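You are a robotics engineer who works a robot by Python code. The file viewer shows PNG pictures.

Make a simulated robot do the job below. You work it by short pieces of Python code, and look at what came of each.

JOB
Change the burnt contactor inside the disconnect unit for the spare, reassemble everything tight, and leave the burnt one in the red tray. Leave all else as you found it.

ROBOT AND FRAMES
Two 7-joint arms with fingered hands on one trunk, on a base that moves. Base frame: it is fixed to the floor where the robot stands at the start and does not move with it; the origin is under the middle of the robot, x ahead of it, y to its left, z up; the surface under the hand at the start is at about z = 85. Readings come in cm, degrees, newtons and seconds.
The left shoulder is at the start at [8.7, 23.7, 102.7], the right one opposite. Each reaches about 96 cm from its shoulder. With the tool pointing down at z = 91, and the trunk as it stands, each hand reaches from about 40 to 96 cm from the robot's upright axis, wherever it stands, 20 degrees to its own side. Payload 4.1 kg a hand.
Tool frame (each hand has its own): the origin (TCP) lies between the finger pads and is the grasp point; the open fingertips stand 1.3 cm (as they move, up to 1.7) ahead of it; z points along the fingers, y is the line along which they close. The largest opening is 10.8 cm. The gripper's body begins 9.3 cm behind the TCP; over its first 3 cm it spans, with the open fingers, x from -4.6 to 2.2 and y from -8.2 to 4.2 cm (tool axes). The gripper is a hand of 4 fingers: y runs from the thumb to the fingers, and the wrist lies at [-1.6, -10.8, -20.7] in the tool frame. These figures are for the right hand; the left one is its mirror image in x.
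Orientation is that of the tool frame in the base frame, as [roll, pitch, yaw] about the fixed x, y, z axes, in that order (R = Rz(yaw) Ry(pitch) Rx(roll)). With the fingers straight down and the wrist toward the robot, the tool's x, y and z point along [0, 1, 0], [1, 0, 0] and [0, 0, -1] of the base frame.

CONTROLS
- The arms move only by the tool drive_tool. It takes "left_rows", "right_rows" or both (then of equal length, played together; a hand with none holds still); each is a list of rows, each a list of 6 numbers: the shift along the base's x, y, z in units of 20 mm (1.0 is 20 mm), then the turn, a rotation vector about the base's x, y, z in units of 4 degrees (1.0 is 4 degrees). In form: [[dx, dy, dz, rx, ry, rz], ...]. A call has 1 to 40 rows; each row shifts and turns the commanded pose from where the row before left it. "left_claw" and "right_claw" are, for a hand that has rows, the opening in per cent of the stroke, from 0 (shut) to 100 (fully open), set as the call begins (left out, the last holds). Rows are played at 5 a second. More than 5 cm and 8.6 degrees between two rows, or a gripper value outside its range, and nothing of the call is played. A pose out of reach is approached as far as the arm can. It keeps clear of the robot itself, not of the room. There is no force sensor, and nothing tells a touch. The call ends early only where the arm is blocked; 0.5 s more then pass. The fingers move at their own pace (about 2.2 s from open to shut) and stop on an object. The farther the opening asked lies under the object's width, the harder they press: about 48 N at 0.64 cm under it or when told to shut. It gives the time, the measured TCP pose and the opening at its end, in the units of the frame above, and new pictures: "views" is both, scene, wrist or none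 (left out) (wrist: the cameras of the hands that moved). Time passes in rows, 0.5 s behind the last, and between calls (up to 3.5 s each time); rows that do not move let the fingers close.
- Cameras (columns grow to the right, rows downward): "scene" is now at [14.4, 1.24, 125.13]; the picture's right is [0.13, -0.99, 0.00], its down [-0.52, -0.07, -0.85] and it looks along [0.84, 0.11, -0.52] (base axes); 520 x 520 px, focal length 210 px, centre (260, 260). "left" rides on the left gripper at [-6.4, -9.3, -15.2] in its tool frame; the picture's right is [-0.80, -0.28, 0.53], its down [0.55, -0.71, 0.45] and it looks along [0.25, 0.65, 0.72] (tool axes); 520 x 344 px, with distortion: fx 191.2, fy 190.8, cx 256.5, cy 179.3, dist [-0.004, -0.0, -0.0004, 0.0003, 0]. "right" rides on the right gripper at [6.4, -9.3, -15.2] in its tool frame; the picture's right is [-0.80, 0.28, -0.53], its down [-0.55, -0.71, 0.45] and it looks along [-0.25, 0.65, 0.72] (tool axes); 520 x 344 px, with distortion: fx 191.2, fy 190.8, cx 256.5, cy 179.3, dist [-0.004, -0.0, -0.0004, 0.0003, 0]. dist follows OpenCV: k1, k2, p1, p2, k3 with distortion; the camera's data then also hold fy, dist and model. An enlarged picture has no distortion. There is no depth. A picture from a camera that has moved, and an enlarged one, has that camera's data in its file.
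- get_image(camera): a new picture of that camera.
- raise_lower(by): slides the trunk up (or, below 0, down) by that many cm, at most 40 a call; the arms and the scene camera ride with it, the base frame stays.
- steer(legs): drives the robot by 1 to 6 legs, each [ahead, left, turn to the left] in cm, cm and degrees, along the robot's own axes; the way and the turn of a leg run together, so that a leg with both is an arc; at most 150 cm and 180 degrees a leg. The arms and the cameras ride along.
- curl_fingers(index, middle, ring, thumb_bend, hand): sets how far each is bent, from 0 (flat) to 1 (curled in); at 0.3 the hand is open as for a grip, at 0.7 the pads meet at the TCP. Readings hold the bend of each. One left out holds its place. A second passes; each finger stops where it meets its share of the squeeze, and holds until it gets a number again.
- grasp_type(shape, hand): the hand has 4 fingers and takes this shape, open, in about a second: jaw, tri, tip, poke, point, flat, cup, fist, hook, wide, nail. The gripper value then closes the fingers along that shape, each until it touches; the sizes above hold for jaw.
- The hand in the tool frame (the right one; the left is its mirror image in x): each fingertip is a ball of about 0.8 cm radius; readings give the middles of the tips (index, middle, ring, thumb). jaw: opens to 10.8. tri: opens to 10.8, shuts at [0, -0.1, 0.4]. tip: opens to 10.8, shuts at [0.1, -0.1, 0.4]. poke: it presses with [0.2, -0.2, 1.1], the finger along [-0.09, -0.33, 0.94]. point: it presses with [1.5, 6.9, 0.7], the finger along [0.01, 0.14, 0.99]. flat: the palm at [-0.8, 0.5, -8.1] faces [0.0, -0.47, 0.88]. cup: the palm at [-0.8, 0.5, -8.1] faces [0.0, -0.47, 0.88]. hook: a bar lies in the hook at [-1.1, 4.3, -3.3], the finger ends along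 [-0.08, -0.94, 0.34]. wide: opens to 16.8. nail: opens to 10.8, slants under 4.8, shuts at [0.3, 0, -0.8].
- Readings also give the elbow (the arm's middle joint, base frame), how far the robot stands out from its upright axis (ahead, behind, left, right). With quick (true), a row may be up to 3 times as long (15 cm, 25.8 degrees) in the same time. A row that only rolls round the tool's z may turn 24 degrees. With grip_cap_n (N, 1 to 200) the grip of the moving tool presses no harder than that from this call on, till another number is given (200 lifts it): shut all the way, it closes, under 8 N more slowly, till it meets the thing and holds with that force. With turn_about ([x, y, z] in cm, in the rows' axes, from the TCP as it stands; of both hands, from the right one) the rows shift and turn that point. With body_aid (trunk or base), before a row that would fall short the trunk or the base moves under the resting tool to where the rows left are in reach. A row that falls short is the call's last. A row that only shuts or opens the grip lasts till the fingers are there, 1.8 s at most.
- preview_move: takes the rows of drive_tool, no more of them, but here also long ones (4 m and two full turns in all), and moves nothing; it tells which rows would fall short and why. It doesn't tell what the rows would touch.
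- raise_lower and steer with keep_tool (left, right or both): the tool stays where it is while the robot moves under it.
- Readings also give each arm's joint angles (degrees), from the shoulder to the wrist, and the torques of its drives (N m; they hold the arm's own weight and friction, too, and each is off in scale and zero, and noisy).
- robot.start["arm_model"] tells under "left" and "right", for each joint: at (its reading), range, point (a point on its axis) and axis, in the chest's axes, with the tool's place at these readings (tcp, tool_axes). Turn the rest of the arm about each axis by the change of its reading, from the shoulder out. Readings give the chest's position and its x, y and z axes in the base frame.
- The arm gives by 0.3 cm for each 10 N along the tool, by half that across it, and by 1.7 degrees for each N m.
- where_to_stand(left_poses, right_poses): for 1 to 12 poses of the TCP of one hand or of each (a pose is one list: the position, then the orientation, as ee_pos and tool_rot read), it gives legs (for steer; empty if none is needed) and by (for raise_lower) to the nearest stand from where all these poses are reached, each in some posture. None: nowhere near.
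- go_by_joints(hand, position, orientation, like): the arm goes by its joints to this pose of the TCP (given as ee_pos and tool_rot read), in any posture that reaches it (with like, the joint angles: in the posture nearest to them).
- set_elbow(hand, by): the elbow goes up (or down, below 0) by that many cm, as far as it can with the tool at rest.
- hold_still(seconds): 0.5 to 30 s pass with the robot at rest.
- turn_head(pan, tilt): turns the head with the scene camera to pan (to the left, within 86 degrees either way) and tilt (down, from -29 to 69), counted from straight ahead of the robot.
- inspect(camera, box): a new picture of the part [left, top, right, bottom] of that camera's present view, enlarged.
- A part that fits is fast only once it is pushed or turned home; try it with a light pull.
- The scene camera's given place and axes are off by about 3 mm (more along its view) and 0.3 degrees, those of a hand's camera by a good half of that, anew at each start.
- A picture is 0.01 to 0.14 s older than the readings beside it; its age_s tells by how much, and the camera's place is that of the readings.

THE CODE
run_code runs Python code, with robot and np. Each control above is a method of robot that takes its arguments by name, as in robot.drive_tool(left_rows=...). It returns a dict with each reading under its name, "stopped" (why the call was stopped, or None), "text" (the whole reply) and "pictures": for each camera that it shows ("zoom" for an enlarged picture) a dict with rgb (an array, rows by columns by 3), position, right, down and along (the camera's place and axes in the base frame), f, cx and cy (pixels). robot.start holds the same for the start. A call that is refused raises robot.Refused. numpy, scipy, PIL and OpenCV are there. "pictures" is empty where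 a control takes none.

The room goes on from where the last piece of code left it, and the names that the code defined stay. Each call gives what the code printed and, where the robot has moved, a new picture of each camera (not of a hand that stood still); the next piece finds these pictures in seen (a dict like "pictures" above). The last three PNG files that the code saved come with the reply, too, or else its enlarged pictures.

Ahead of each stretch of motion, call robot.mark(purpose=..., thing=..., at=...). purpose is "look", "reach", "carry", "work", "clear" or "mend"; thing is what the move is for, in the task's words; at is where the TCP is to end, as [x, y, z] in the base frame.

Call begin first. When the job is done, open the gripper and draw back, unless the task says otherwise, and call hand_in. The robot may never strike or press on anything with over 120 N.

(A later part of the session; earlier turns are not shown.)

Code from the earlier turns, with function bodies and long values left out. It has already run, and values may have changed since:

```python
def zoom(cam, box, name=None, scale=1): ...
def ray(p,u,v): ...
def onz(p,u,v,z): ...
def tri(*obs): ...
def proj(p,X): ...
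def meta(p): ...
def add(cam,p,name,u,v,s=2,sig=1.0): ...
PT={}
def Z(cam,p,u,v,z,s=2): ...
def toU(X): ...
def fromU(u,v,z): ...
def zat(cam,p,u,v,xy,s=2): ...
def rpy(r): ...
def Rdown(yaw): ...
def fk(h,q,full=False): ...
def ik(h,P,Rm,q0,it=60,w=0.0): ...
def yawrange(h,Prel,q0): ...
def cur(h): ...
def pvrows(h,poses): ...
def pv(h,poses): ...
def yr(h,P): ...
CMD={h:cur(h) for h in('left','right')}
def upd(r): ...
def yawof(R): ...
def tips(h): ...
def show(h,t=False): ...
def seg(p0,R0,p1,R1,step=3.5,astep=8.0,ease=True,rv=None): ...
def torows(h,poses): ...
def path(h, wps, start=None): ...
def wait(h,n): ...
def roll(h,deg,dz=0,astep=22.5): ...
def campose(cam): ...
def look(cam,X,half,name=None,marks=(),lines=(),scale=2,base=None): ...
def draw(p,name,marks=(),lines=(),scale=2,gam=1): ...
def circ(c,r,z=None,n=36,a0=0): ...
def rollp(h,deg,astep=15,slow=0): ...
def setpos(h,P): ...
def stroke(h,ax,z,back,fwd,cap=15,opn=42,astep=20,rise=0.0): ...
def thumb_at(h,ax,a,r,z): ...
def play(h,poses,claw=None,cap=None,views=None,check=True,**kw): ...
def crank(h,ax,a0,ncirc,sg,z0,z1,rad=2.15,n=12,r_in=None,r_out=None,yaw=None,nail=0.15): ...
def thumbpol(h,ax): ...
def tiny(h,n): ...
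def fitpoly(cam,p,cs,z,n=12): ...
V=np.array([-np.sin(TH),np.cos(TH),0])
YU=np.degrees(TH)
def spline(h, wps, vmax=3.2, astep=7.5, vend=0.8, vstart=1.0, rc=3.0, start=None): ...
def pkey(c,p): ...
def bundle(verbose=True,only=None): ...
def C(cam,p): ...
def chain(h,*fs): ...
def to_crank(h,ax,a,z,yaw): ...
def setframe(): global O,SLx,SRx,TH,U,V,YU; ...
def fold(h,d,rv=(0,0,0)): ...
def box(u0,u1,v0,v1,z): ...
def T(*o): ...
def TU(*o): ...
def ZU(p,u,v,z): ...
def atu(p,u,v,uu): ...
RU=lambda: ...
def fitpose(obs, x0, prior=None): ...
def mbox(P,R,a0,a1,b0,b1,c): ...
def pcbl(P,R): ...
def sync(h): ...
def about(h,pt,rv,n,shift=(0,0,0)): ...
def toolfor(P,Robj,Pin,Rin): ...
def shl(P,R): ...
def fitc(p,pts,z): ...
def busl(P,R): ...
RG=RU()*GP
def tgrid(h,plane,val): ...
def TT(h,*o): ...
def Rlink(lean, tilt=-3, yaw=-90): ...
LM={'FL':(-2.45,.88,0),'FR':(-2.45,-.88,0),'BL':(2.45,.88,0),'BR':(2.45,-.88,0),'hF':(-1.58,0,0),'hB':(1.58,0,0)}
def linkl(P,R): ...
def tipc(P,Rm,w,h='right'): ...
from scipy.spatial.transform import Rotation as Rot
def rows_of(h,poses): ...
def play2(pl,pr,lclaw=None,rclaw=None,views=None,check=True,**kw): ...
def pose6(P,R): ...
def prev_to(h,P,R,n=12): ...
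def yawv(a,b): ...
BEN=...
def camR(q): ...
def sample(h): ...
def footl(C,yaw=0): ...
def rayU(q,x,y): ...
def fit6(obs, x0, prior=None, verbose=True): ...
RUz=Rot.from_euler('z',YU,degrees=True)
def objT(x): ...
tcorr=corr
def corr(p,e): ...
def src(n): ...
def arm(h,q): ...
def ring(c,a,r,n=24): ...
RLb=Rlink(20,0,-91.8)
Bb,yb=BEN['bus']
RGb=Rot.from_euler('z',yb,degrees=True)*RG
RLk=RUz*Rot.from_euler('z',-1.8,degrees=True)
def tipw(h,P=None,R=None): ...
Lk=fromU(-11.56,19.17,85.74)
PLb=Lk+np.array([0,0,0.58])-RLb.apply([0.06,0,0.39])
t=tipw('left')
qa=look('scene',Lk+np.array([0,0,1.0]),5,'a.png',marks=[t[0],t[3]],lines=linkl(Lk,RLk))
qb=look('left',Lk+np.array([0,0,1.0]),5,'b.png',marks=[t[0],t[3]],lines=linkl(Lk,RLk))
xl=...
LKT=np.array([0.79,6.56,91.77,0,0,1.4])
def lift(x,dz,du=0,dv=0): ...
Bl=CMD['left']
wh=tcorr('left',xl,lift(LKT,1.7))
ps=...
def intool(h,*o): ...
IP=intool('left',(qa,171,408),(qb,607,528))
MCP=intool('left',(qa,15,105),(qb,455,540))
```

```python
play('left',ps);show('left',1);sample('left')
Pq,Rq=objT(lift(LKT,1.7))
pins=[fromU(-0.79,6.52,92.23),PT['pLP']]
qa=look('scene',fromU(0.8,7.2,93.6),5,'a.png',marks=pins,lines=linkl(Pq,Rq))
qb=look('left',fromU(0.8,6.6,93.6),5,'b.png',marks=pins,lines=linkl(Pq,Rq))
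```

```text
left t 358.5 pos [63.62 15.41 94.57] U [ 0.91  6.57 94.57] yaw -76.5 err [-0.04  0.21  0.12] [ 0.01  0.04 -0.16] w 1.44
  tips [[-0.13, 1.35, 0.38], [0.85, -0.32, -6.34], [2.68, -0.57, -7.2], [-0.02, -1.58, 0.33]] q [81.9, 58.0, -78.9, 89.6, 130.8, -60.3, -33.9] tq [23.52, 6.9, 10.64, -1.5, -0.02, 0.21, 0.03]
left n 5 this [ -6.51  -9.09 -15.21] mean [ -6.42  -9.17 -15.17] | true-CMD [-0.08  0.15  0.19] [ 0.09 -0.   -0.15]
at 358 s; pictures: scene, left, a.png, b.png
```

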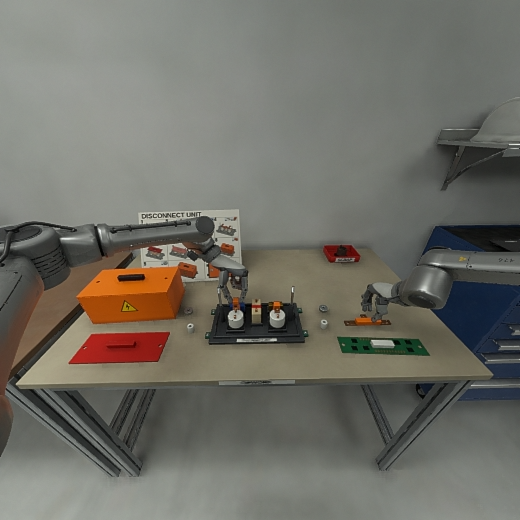

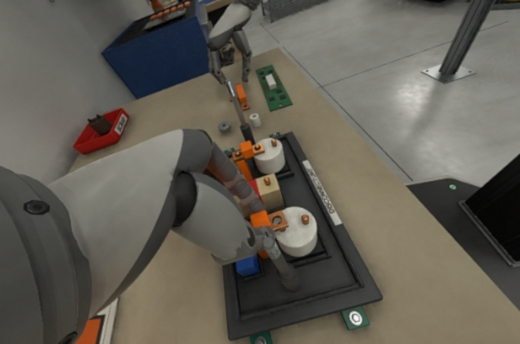

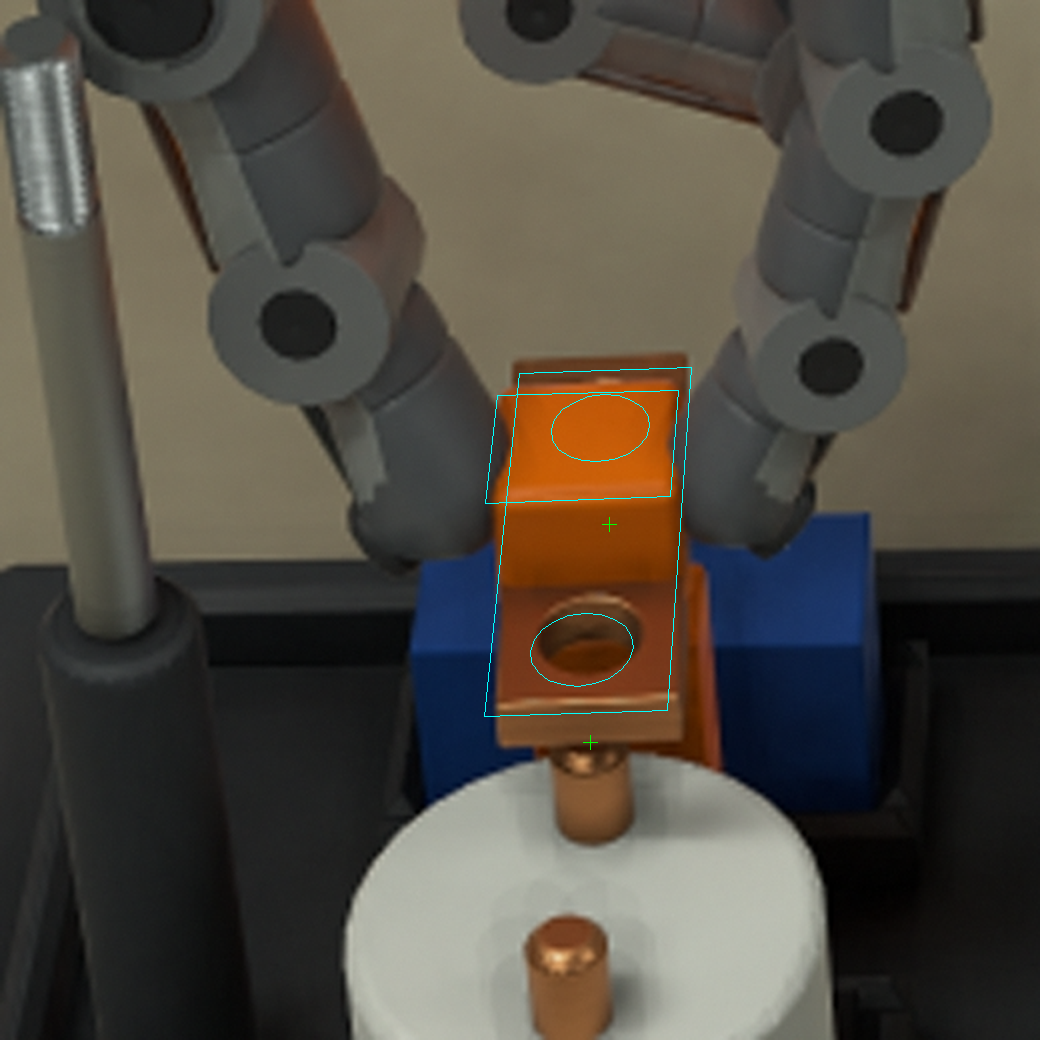

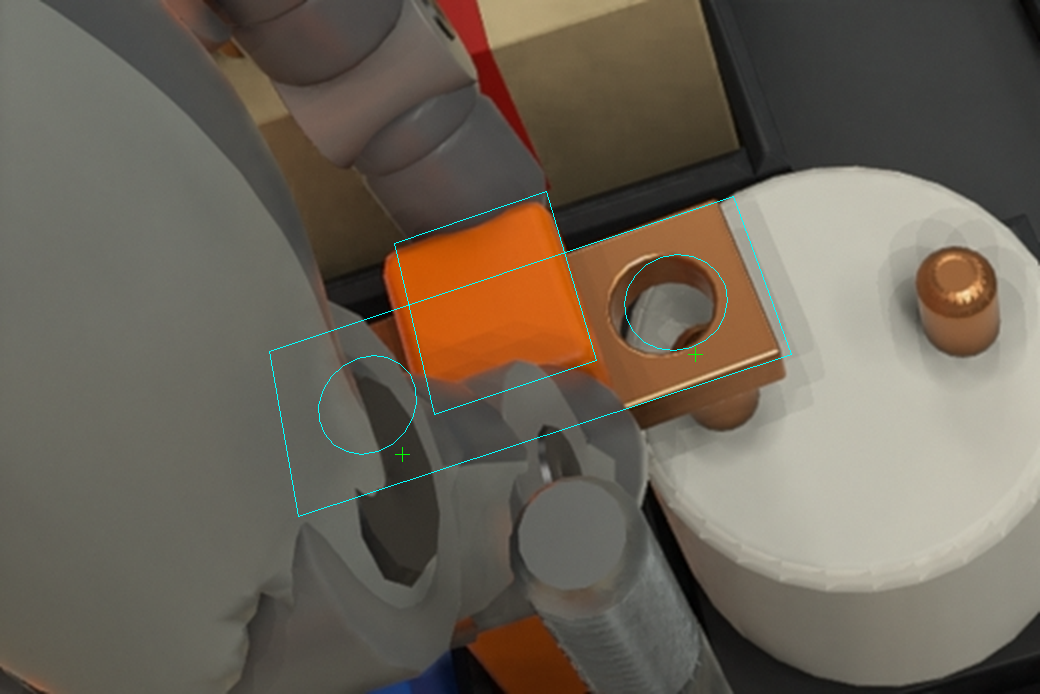

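```python
LM.update({'FL':(-2.41,.88,0),'FR':(-2.41,-.88,0),'BL':(2.41,.88,0),'BR':(2.41,-.88,0),'FL0':(-2.41,.88,-.59),'FR0':(-2.41,-.88,-.59),'hF':(-1.57,0,0),'hB':(1.57,0,0)})
print('front pin',TU((qa,567,935),(qb,957,272)),ZU(qa,567,935,92.23),ZU(qb,957,272,92.23))
print('stud',TU((qa,38,40),(qb,573,535)),ZU(qa,38,40,100.54),ZU(qb,573,535,100.54))
oa=[(qa,496,706,LM['FL']),(qa,680,701,LM['FR']),(qa,500,746,LM['FL0']),(qa,682,740,LM['FR0']),(qa,590,632,LM['hF']),(qa,514,361,LM['BL']),(qa,688,355,LM['BR'])]
ob=[(qb,780,353,LM['FL']),(qb,719,200,LM['FR']),(qb,662,304,LM['hF']),(qb,786,376,LM['FL0'])]
xl=fit6(oa+ob,lift(LKT,1.7),prior=[1,1,1,5,5,10])
Pq,Rq=objT(xl);draw(qb,'b.png',lines=linkl(Pq,Rq));draw(qa,'a.png',lines=linkl(Pq,Rq))
```

```text
front pin (array([-3.51,  6.53, 92.39]), [0.03, 0.03]) [-3.33  6.53 92.23] [-3.54  6.49 92.23]
stud (array([ -0.08,  11.17, 100.55]), [0.04, 0.04]) [ -0.03  11.15 100.54] [ -0.1   11.2  100.54]
pose [ 0.89  6.54 93.53  1.16 -1.33  2.9 ] sd [0.01 0.01 0.02 1.   0.43 0.3 ] res [0.02 0.04 0.04 0.03 0.07 0.01 0.01 0.04 0.05 0.04 0.03]
at 358 s; pictures: b.png, a.png
```

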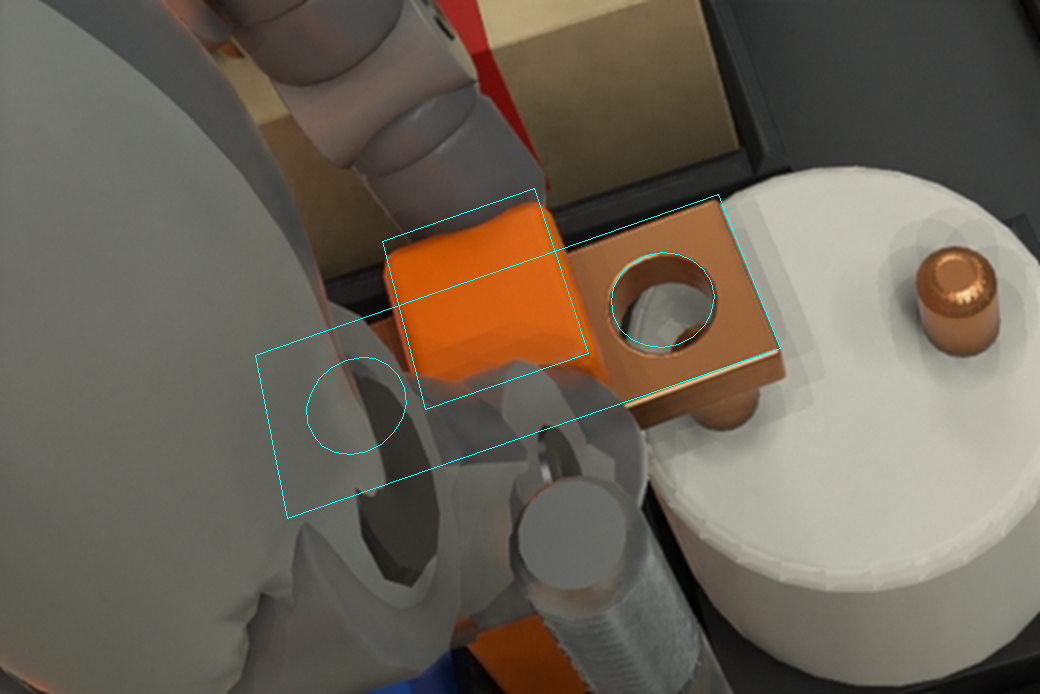

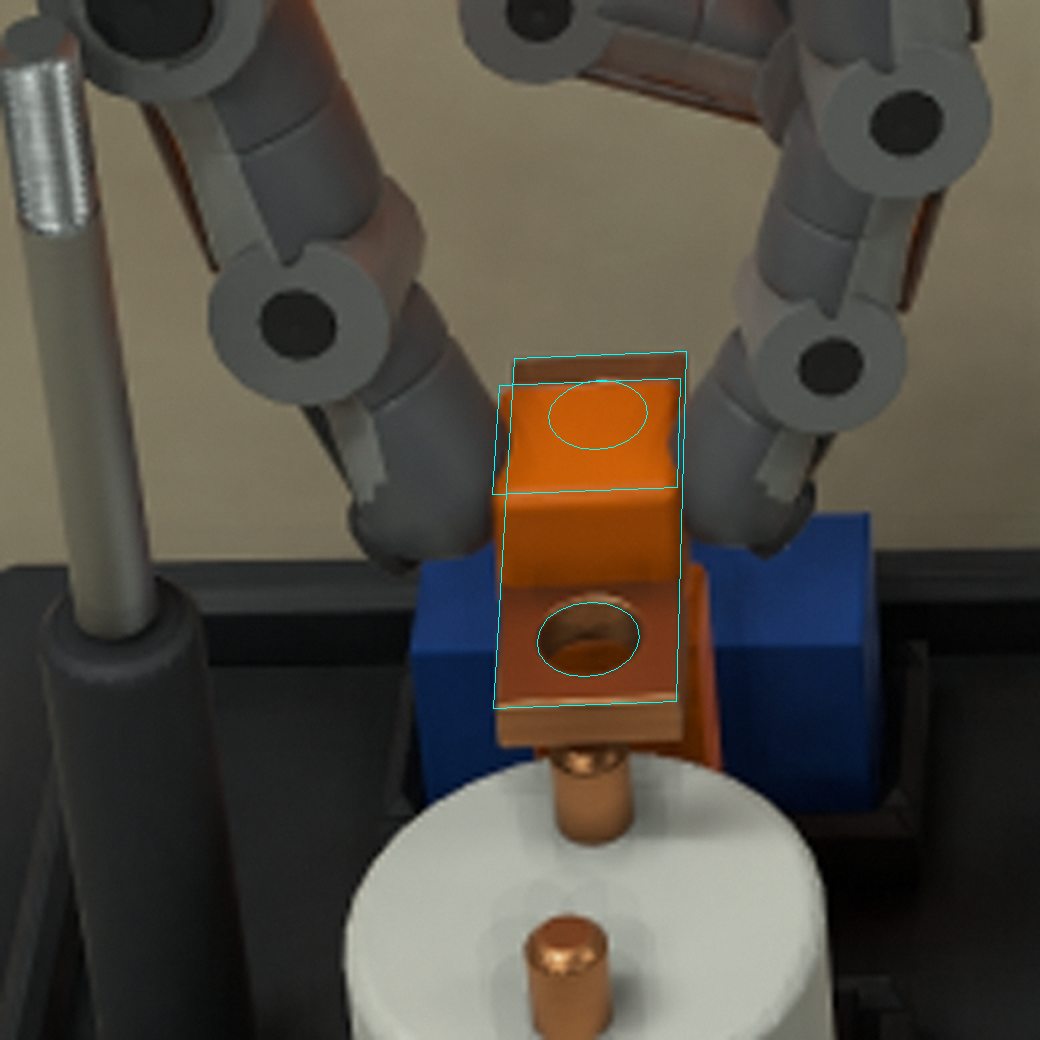

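```python
LKT=np.array([0.71,6.55,91.77,0,0,1.0])
w1=tcorr('left',xl,lift(LKT,1.3));w2=tcorr('left',xl,lift(LKT,-0.05))
robot.mark(purpose='work',thing='left link',at=list(map(float,w2[0])))
ps=path('left',[(w1[0],w1[1],0.25)])
ps+=[ps[-1]]+seg(w1[0],w1[1],w2[0],w2[1],0.3,ease=False)
play('left',ps);show('left',1);sample('left')
Pq,Rq=objT(LKT)
qa=look('scene',fromU(0.8,7.2,92.6),5,'a.png',lines=linkl(Pq,Rq))
qb=look('left',fromU(0.8,6.6,92.2),5,'b.png',lines=linkl(Pq,Rq))
```

```text
left t 360.6 pos [63.37 15.29 92.77] U [ 0.65  6.49 92.77] yaw -78.2 err [-0.12  0.09  0.13] [ 0.1   0.15 -0.03] w 1.43
  tips [[-0.13, 1.35, 0.38], [0.85, -0.32, -6.34], [2.68, -0.57, -7.2], [-0.02, -1.58, 0.33]] q [79.4, 56.4, -77.6, 87.0, 131.9, -62.1, -37.3] tq [22.01, 6.88, 8.33, -1.62, -0.37, 0.35, -0.12]
left n 6 this [ -6.35  -9.2  -15.37] mean [ -6.41  -9.17 -15.2 ] | true-CMD [-0.01  0.12  0.28] [0.03 0.15 0.01]
at 361 s; pictures: scene, left, a.png, b.png
```

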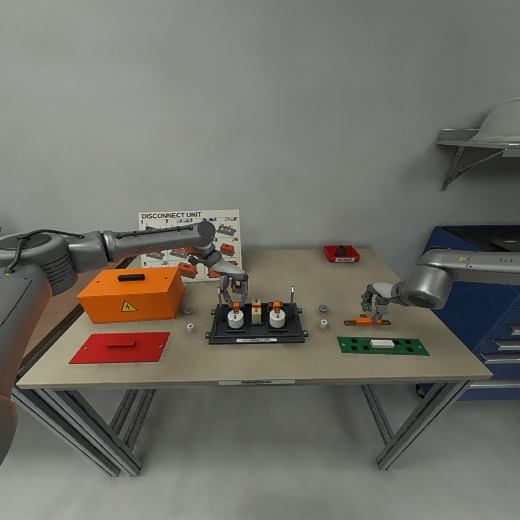

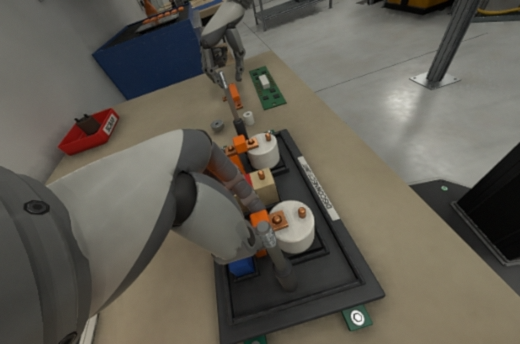

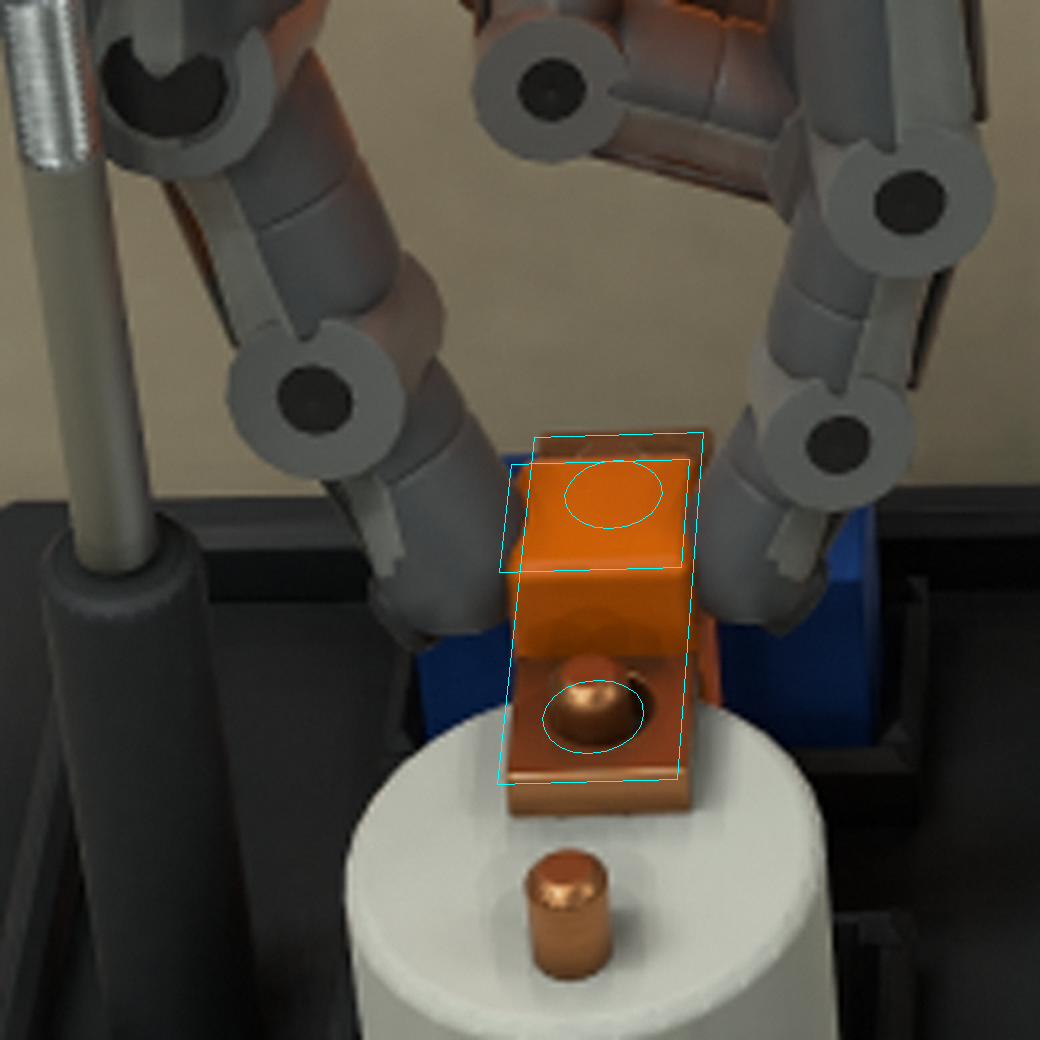

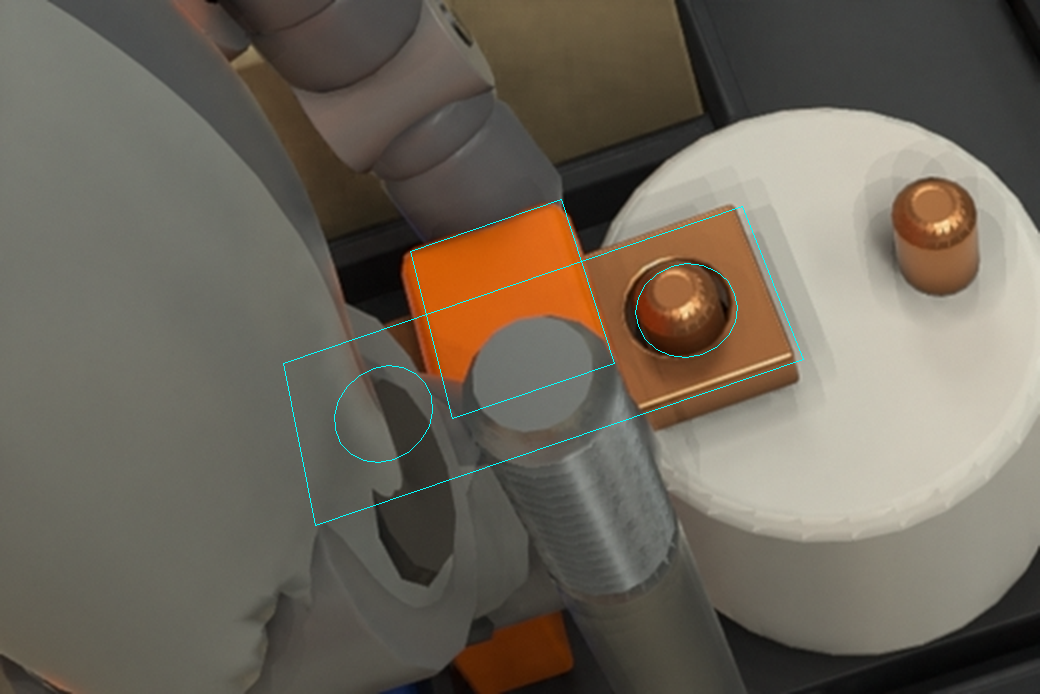

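```python
robot.mark(purpose='clear',thing='left link',at=[float(v) for v in fromU(-8.6,38,100)])
play('left',wait('left',2),claw=22);show('left',1)
fold('left',[-0.05,0.1,0.15])
p0,R0=CMD['left']
Sb,ys=BEN['shield'];RGs=Rot.from_euler('z',ys,degrees=True)*RG
pl=spline('left',[(p0+R0.apply([0,0,-3.5]),R0),(fromU(4.5,6.5,103.5),Rlink(14,0,-80)),(fromU(0,20,106),YU-45),(fromU(-9.5,38,99),RGs)],vmax=3.4,vstart=0.6,vend=1.2,rc=3)
for q,Q in pl: print(np.round(toU(q),1),end=' ')
play('left',pl);show('left',1)
qa=look('scene',fromU(-0.5,3.3,92),7,'a.png',lines=linkl(Pq,Rq))
t=tipw('right')
Pb,Rb=Bb,RUz*Rot.from_euler('z',yb,degrees=True)
qb=look('right',Bb+2*V+np.array([0,0,1]),9,'b.png',marks=t[[0,1,3]],lines=busl(Pb,Rb))
qc=look('scene',Bb+np.array([0,0,1.5]),9,'c.png',marks=t[[0,1,3]],lines=busl(Pb,Rb))
```

```text
left t 362.3 pos [63.39 15.24 92.54] U [ 0.66  6.43 92.54] yaw -78.2 err [-0.1   0.04 -0.1 ] [ 0.1   0.15 -0.03] w 2.42
  tips [[0.07, 2.0, 0.55], [0.85, -0.4, -5.46], [2.69, -0.8, -6.1], [0.16, -2.02, 0.29]] q [79.3, 56.4, -77.7, 87.3, 131.7, -61.8, -37.2] tq [24.17, 7.85, 10.18, -1.19, 0.1, 0.18, 0.04]
[ 0.9  6.5 93.3] [ 1.3  6.5 94.4] [ 1.9  6.6 96.1] [ 2.7  6.6 98.3] [  3.7   6.6 101.3] [  4.    7.6 103.4] [  3.3  10.  104.1] [  2.5  12.6 104.6] [  1.6  15.3 105.1] [  0.7  17.9 105.6] [ -0.4  20.7 105.6] [ -1.8  23.5 104.7] [ -3.3  26.3 103.6] [ -4.8  29.1 102.5] [ -6.2  31.7 101.4] [ -7.4  34.  100.6] [-8.3 35.7 99.9] [-9.  37.  99.4] [-9.5 38.  99. ] left t 366.6 pos [49.   45.08 99.16] U [-9.44 37.98 99.16] yaw 8.3 err [ 0.06 -0.01  0.16] [-0.07 -0.21 -0.19] w 2.42
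  tips [[0.07, 2.0, 0.55], [1.01, -0.45, -5.14], [2.68, -0.87, -5.99], [0.16, -2.02, 0.29]] q [80.6, 114.9, -101.3, 141.9, 43.4, -45.4, 76.7] tq [7.32, 3.7, 8.32, -1.23, -1.0, 0.09, 0.0]
at 367 s; pictures: scene, left, a.png, b.png, c.png
```

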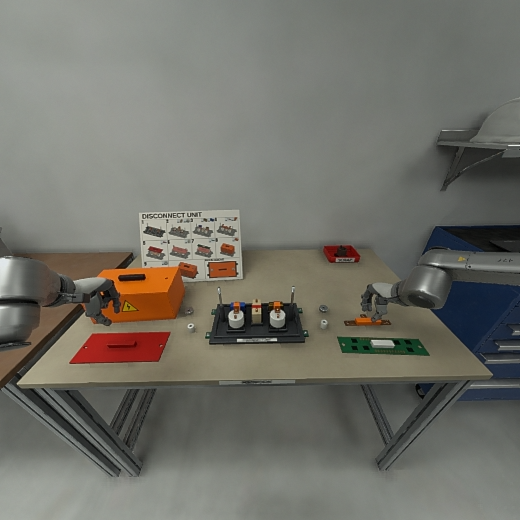

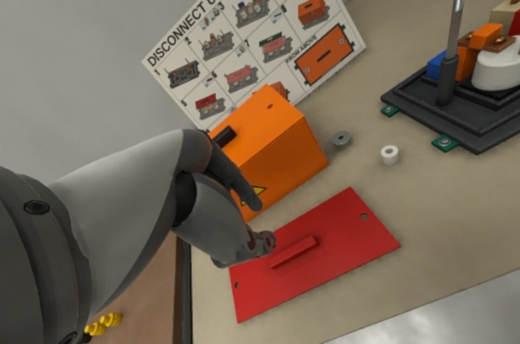

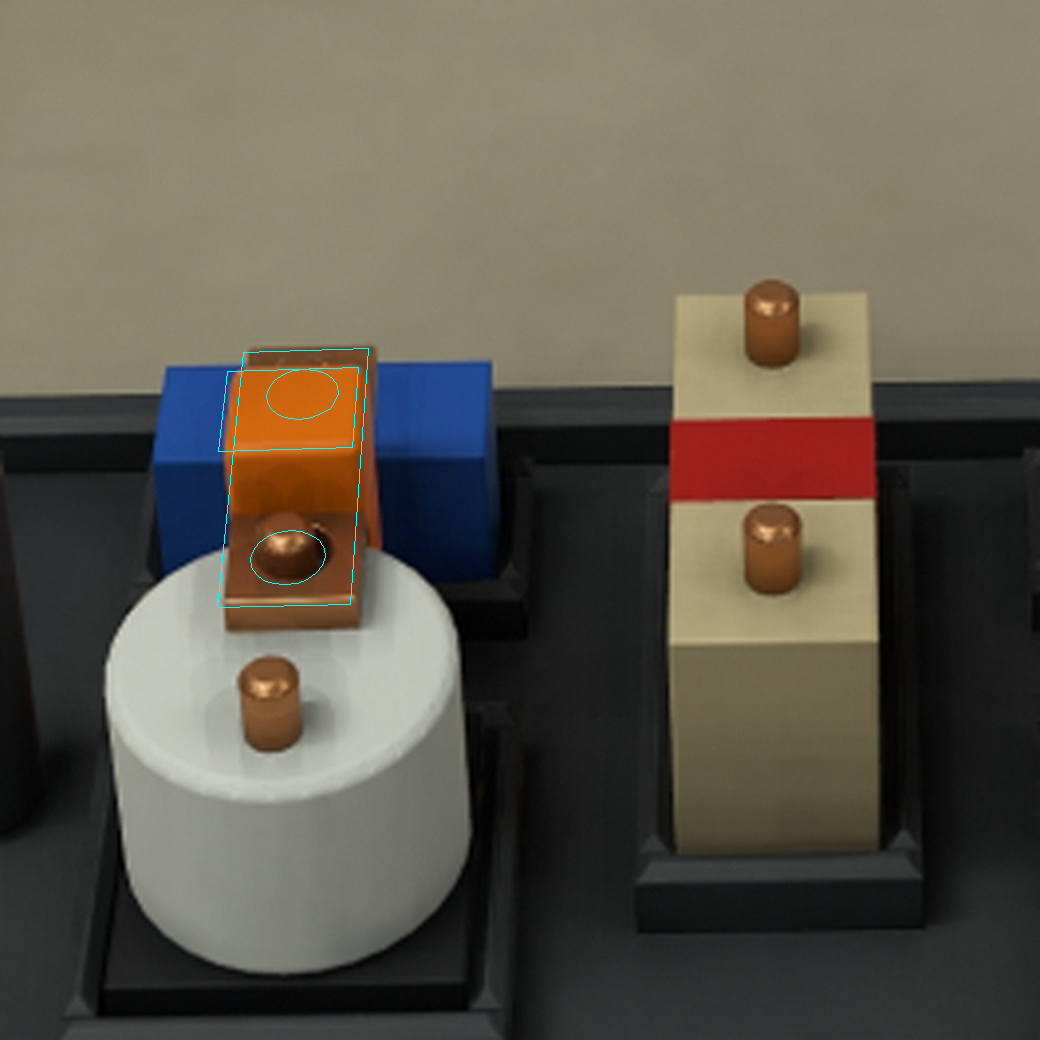

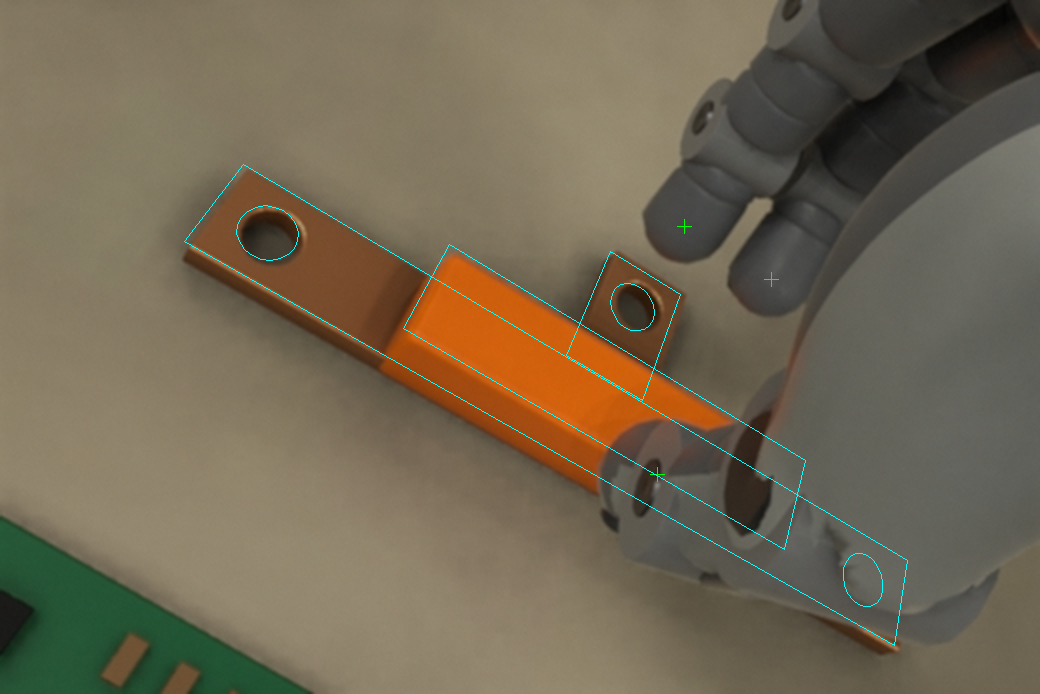

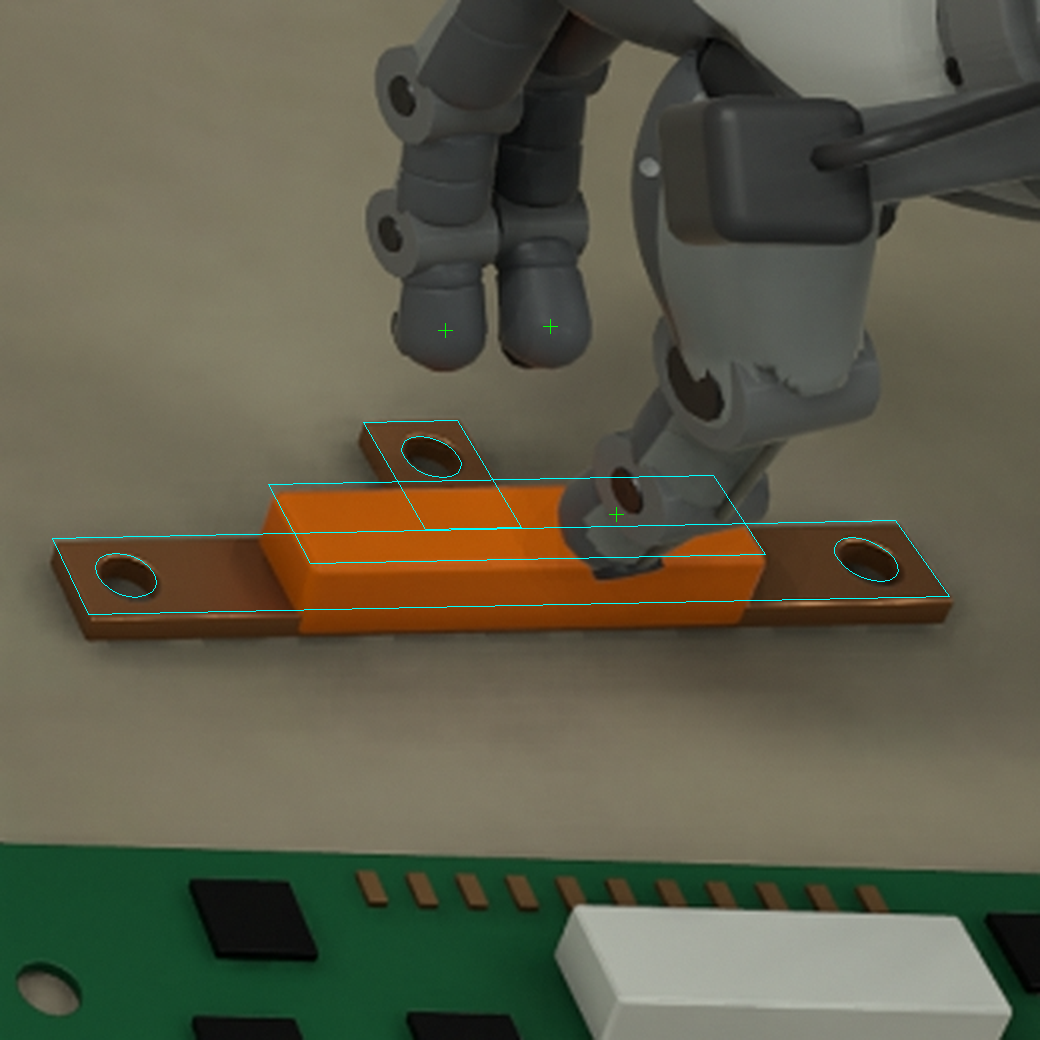

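```python
PBg=Bb+np.array([0,0,1.3])
robot.mark(purpose='reach',thing='busbar',at=list(map(float,PBg)))
play('right',spline('right',[(PBg,RGb)],vend=0.4,vstart=0.7));show('right',1)
play('right',wait('right',5),claw=0,cap=16);show('right',1);sample('right')
t=tipw('right')
qb=look('right',Bb+2*V+np.array([0,0,0.5]),8,'b.png',marks=t[[0,1,3]],lines=busl(Pb,Rb))
qc=look('scene',Bb+np.array([0,0,1.0]),9,'c.png',marks=t[[0,1,3]],lines=busl(Pb,Rb))
```

```text
right t 367.9 pos [ 67.78 -27.72  86.98] U [ -0.97 -36.72  86.98] yaw 8.3 err [ 0.03  0.05 -0.06] [ 0.03 -0.2  -0.04] w 2.69
  tips [[0.91, 2.07, 0.44], [-0.99, 2.14, 0.46], [-2.68, -0.82, -5.99], [-0.1, -2.14, 0.28]] q [87.6, 68.3, -103.6, 95.6, -117.9, 33.2, -121.4] tq [19.46, 5.13, 10.75, -0.65, 0.32, -0.35, -0.23]
right t 370.2 pos [ 67.8  -27.72  86.95] U [ -0.95 -36.72  86.95] yaw 8.4 err [ 0.05  0.05 -0.09] [ 0.03 -0.2   0.06] w 1.45
  tips [[0.9, 1.42, 0.39], [-0.97, 1.39, 0.3], [-2.72, -0.4, -7.1], [0.01, -1.6, 0.29]] q [87.6, 68.2, -103.6, 95.6, -118.0, 33.1, -121.3] tq [21.28, 5.69, 11.44, -0.46, 0.37, -0.48, -0.36]
right n 6 this [  6.51  -9.23 -15.12] mean [  6.48  -9.24 -15.14] | true-CMD [ 0.06  0.1  -0.11] [ 0.1  -0.25  0.03]
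at 370 s; pictures: scene, right, b.png, c.png
```

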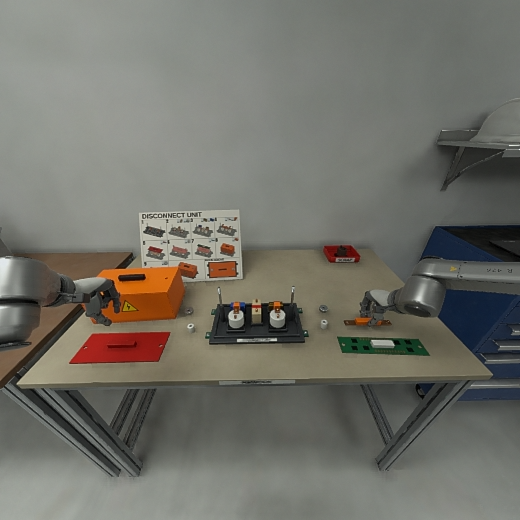

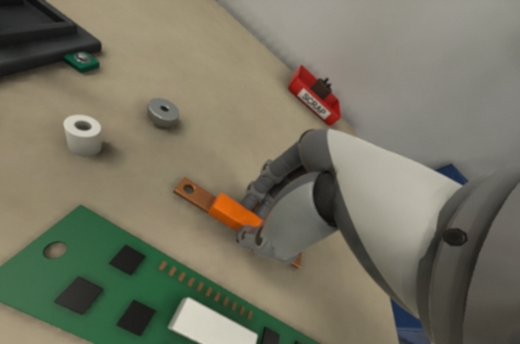

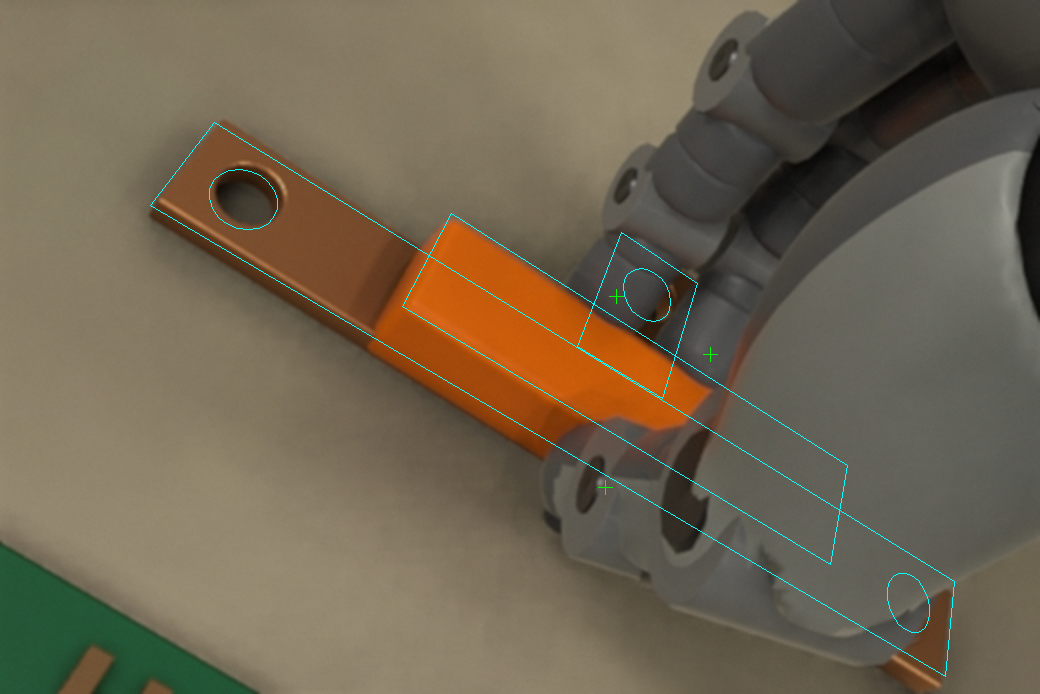

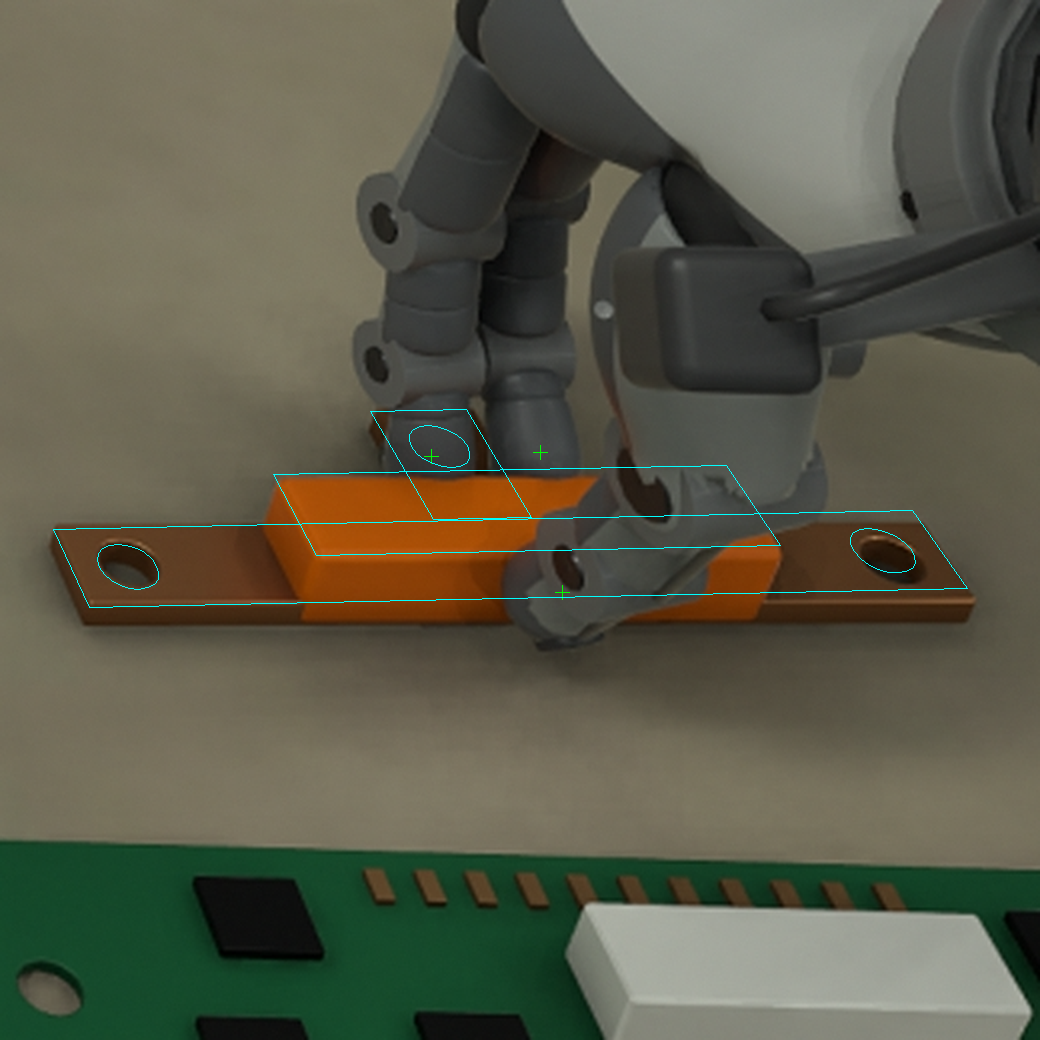

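```python
xb=np.array([-1.02,-36.77,85.74,0,0,-0.9])
BUT=np.array([-3.43,0.0,91.77,0,0,0.0])
wh=tcorr('right',xb,lift(BUT,1.65));Br=CMD['right']
robot.mark(purpose='carry',thing='busbar',at=[float(v) for v in tcorr('right',xb,BUT)[0]])
ps=spline('right',[(Br[0]+np.array([0,0,4.5]),Br[1]),(fromU(-7,-22,96.5),wh[1]),(fromU(-6.5,-5,97.3),wh[1]),(wh[0]+np.array([0,0,1.6]),wh[1]),wh],vmax=3.0,vstart=0.5,vend=0.5,rc=3)
for q,Q in ps: print(np.round(toU(q),1),end=' ')
play('right',ps);show('right',1);sample('right')
Pq,Rq=objT(lift(BUT,1.65))
pinsB=[fromU(-3.45,6.53,92.27),PT['pFF'],PT['pRF']]
qa=look('scene',fromU(-3.4,0,93.3),8.5,'a.png',marks=pinsB,lines=busl(Pq,Rq))
qb=look('right',fromU(-3.4,2,93.3),9,'b.png',marks=pinsB,lines=busl(Pq,Rq))
qc=look('left',fromU(-3.4,0,93.3),11,'c.png',marks=pinsB,lines=busl(Pq,Rq))
```

```text
[ -1.  -36.8  87.5] [ -1.  -36.8  88.6] [ -1.  -36.7  90.1] [ -1.4 -35.8  91.7] [ -2.4 -33.3  92.7] [ -3.5 -30.7  93.6] [ -4.5 -28.   94.5] [ -5.6 -25.4  95.4] [ -6.5 -22.7  96.1] [ -6.9 -19.9  96.6] [ -6.9 -16.9  96.7] [ -6.8 -14.   96.9] [ -6.7 -11.   97. ] [-6.6 -8.  97.2] [-6.1 -5.2 97.1] [-5.1 -2.8 96.9] [-4.1 -1.1 96.5] [-3.5 -0.1 96. ] [-3.4  0.  95.2] [-3.4  0.  94.7] right t 375.4 pos [60.21  8.44 94.58] U [-3.44  0.14 94.58] yaw 9.3 err [-0.05  0.14 -0.14] [-0.    0.    0.06] w 1.41
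  tips [[0.96, 1.44, 0.39], [-0.97, 1.39, 0.3], [-2.72, -0.4, -7.1], [0.01, -1.6, 0.29]] q [101.8, 29.3, -91.4, 96.6, -119.1, 66.8, -90.1] tq [23.1, 6.62, 12.13, -1.2, -0.05, 0.14, -0.33]
right n 7 this [  6.44  -9.24 -15.29] mean [  6.47  -9.24 -15.16] | true-CMD [-0.07  0.12 -0.03] [0.1  0.07 0.01]
at 375 s; pictures: scene, right, a.png, b.png, c.png
```

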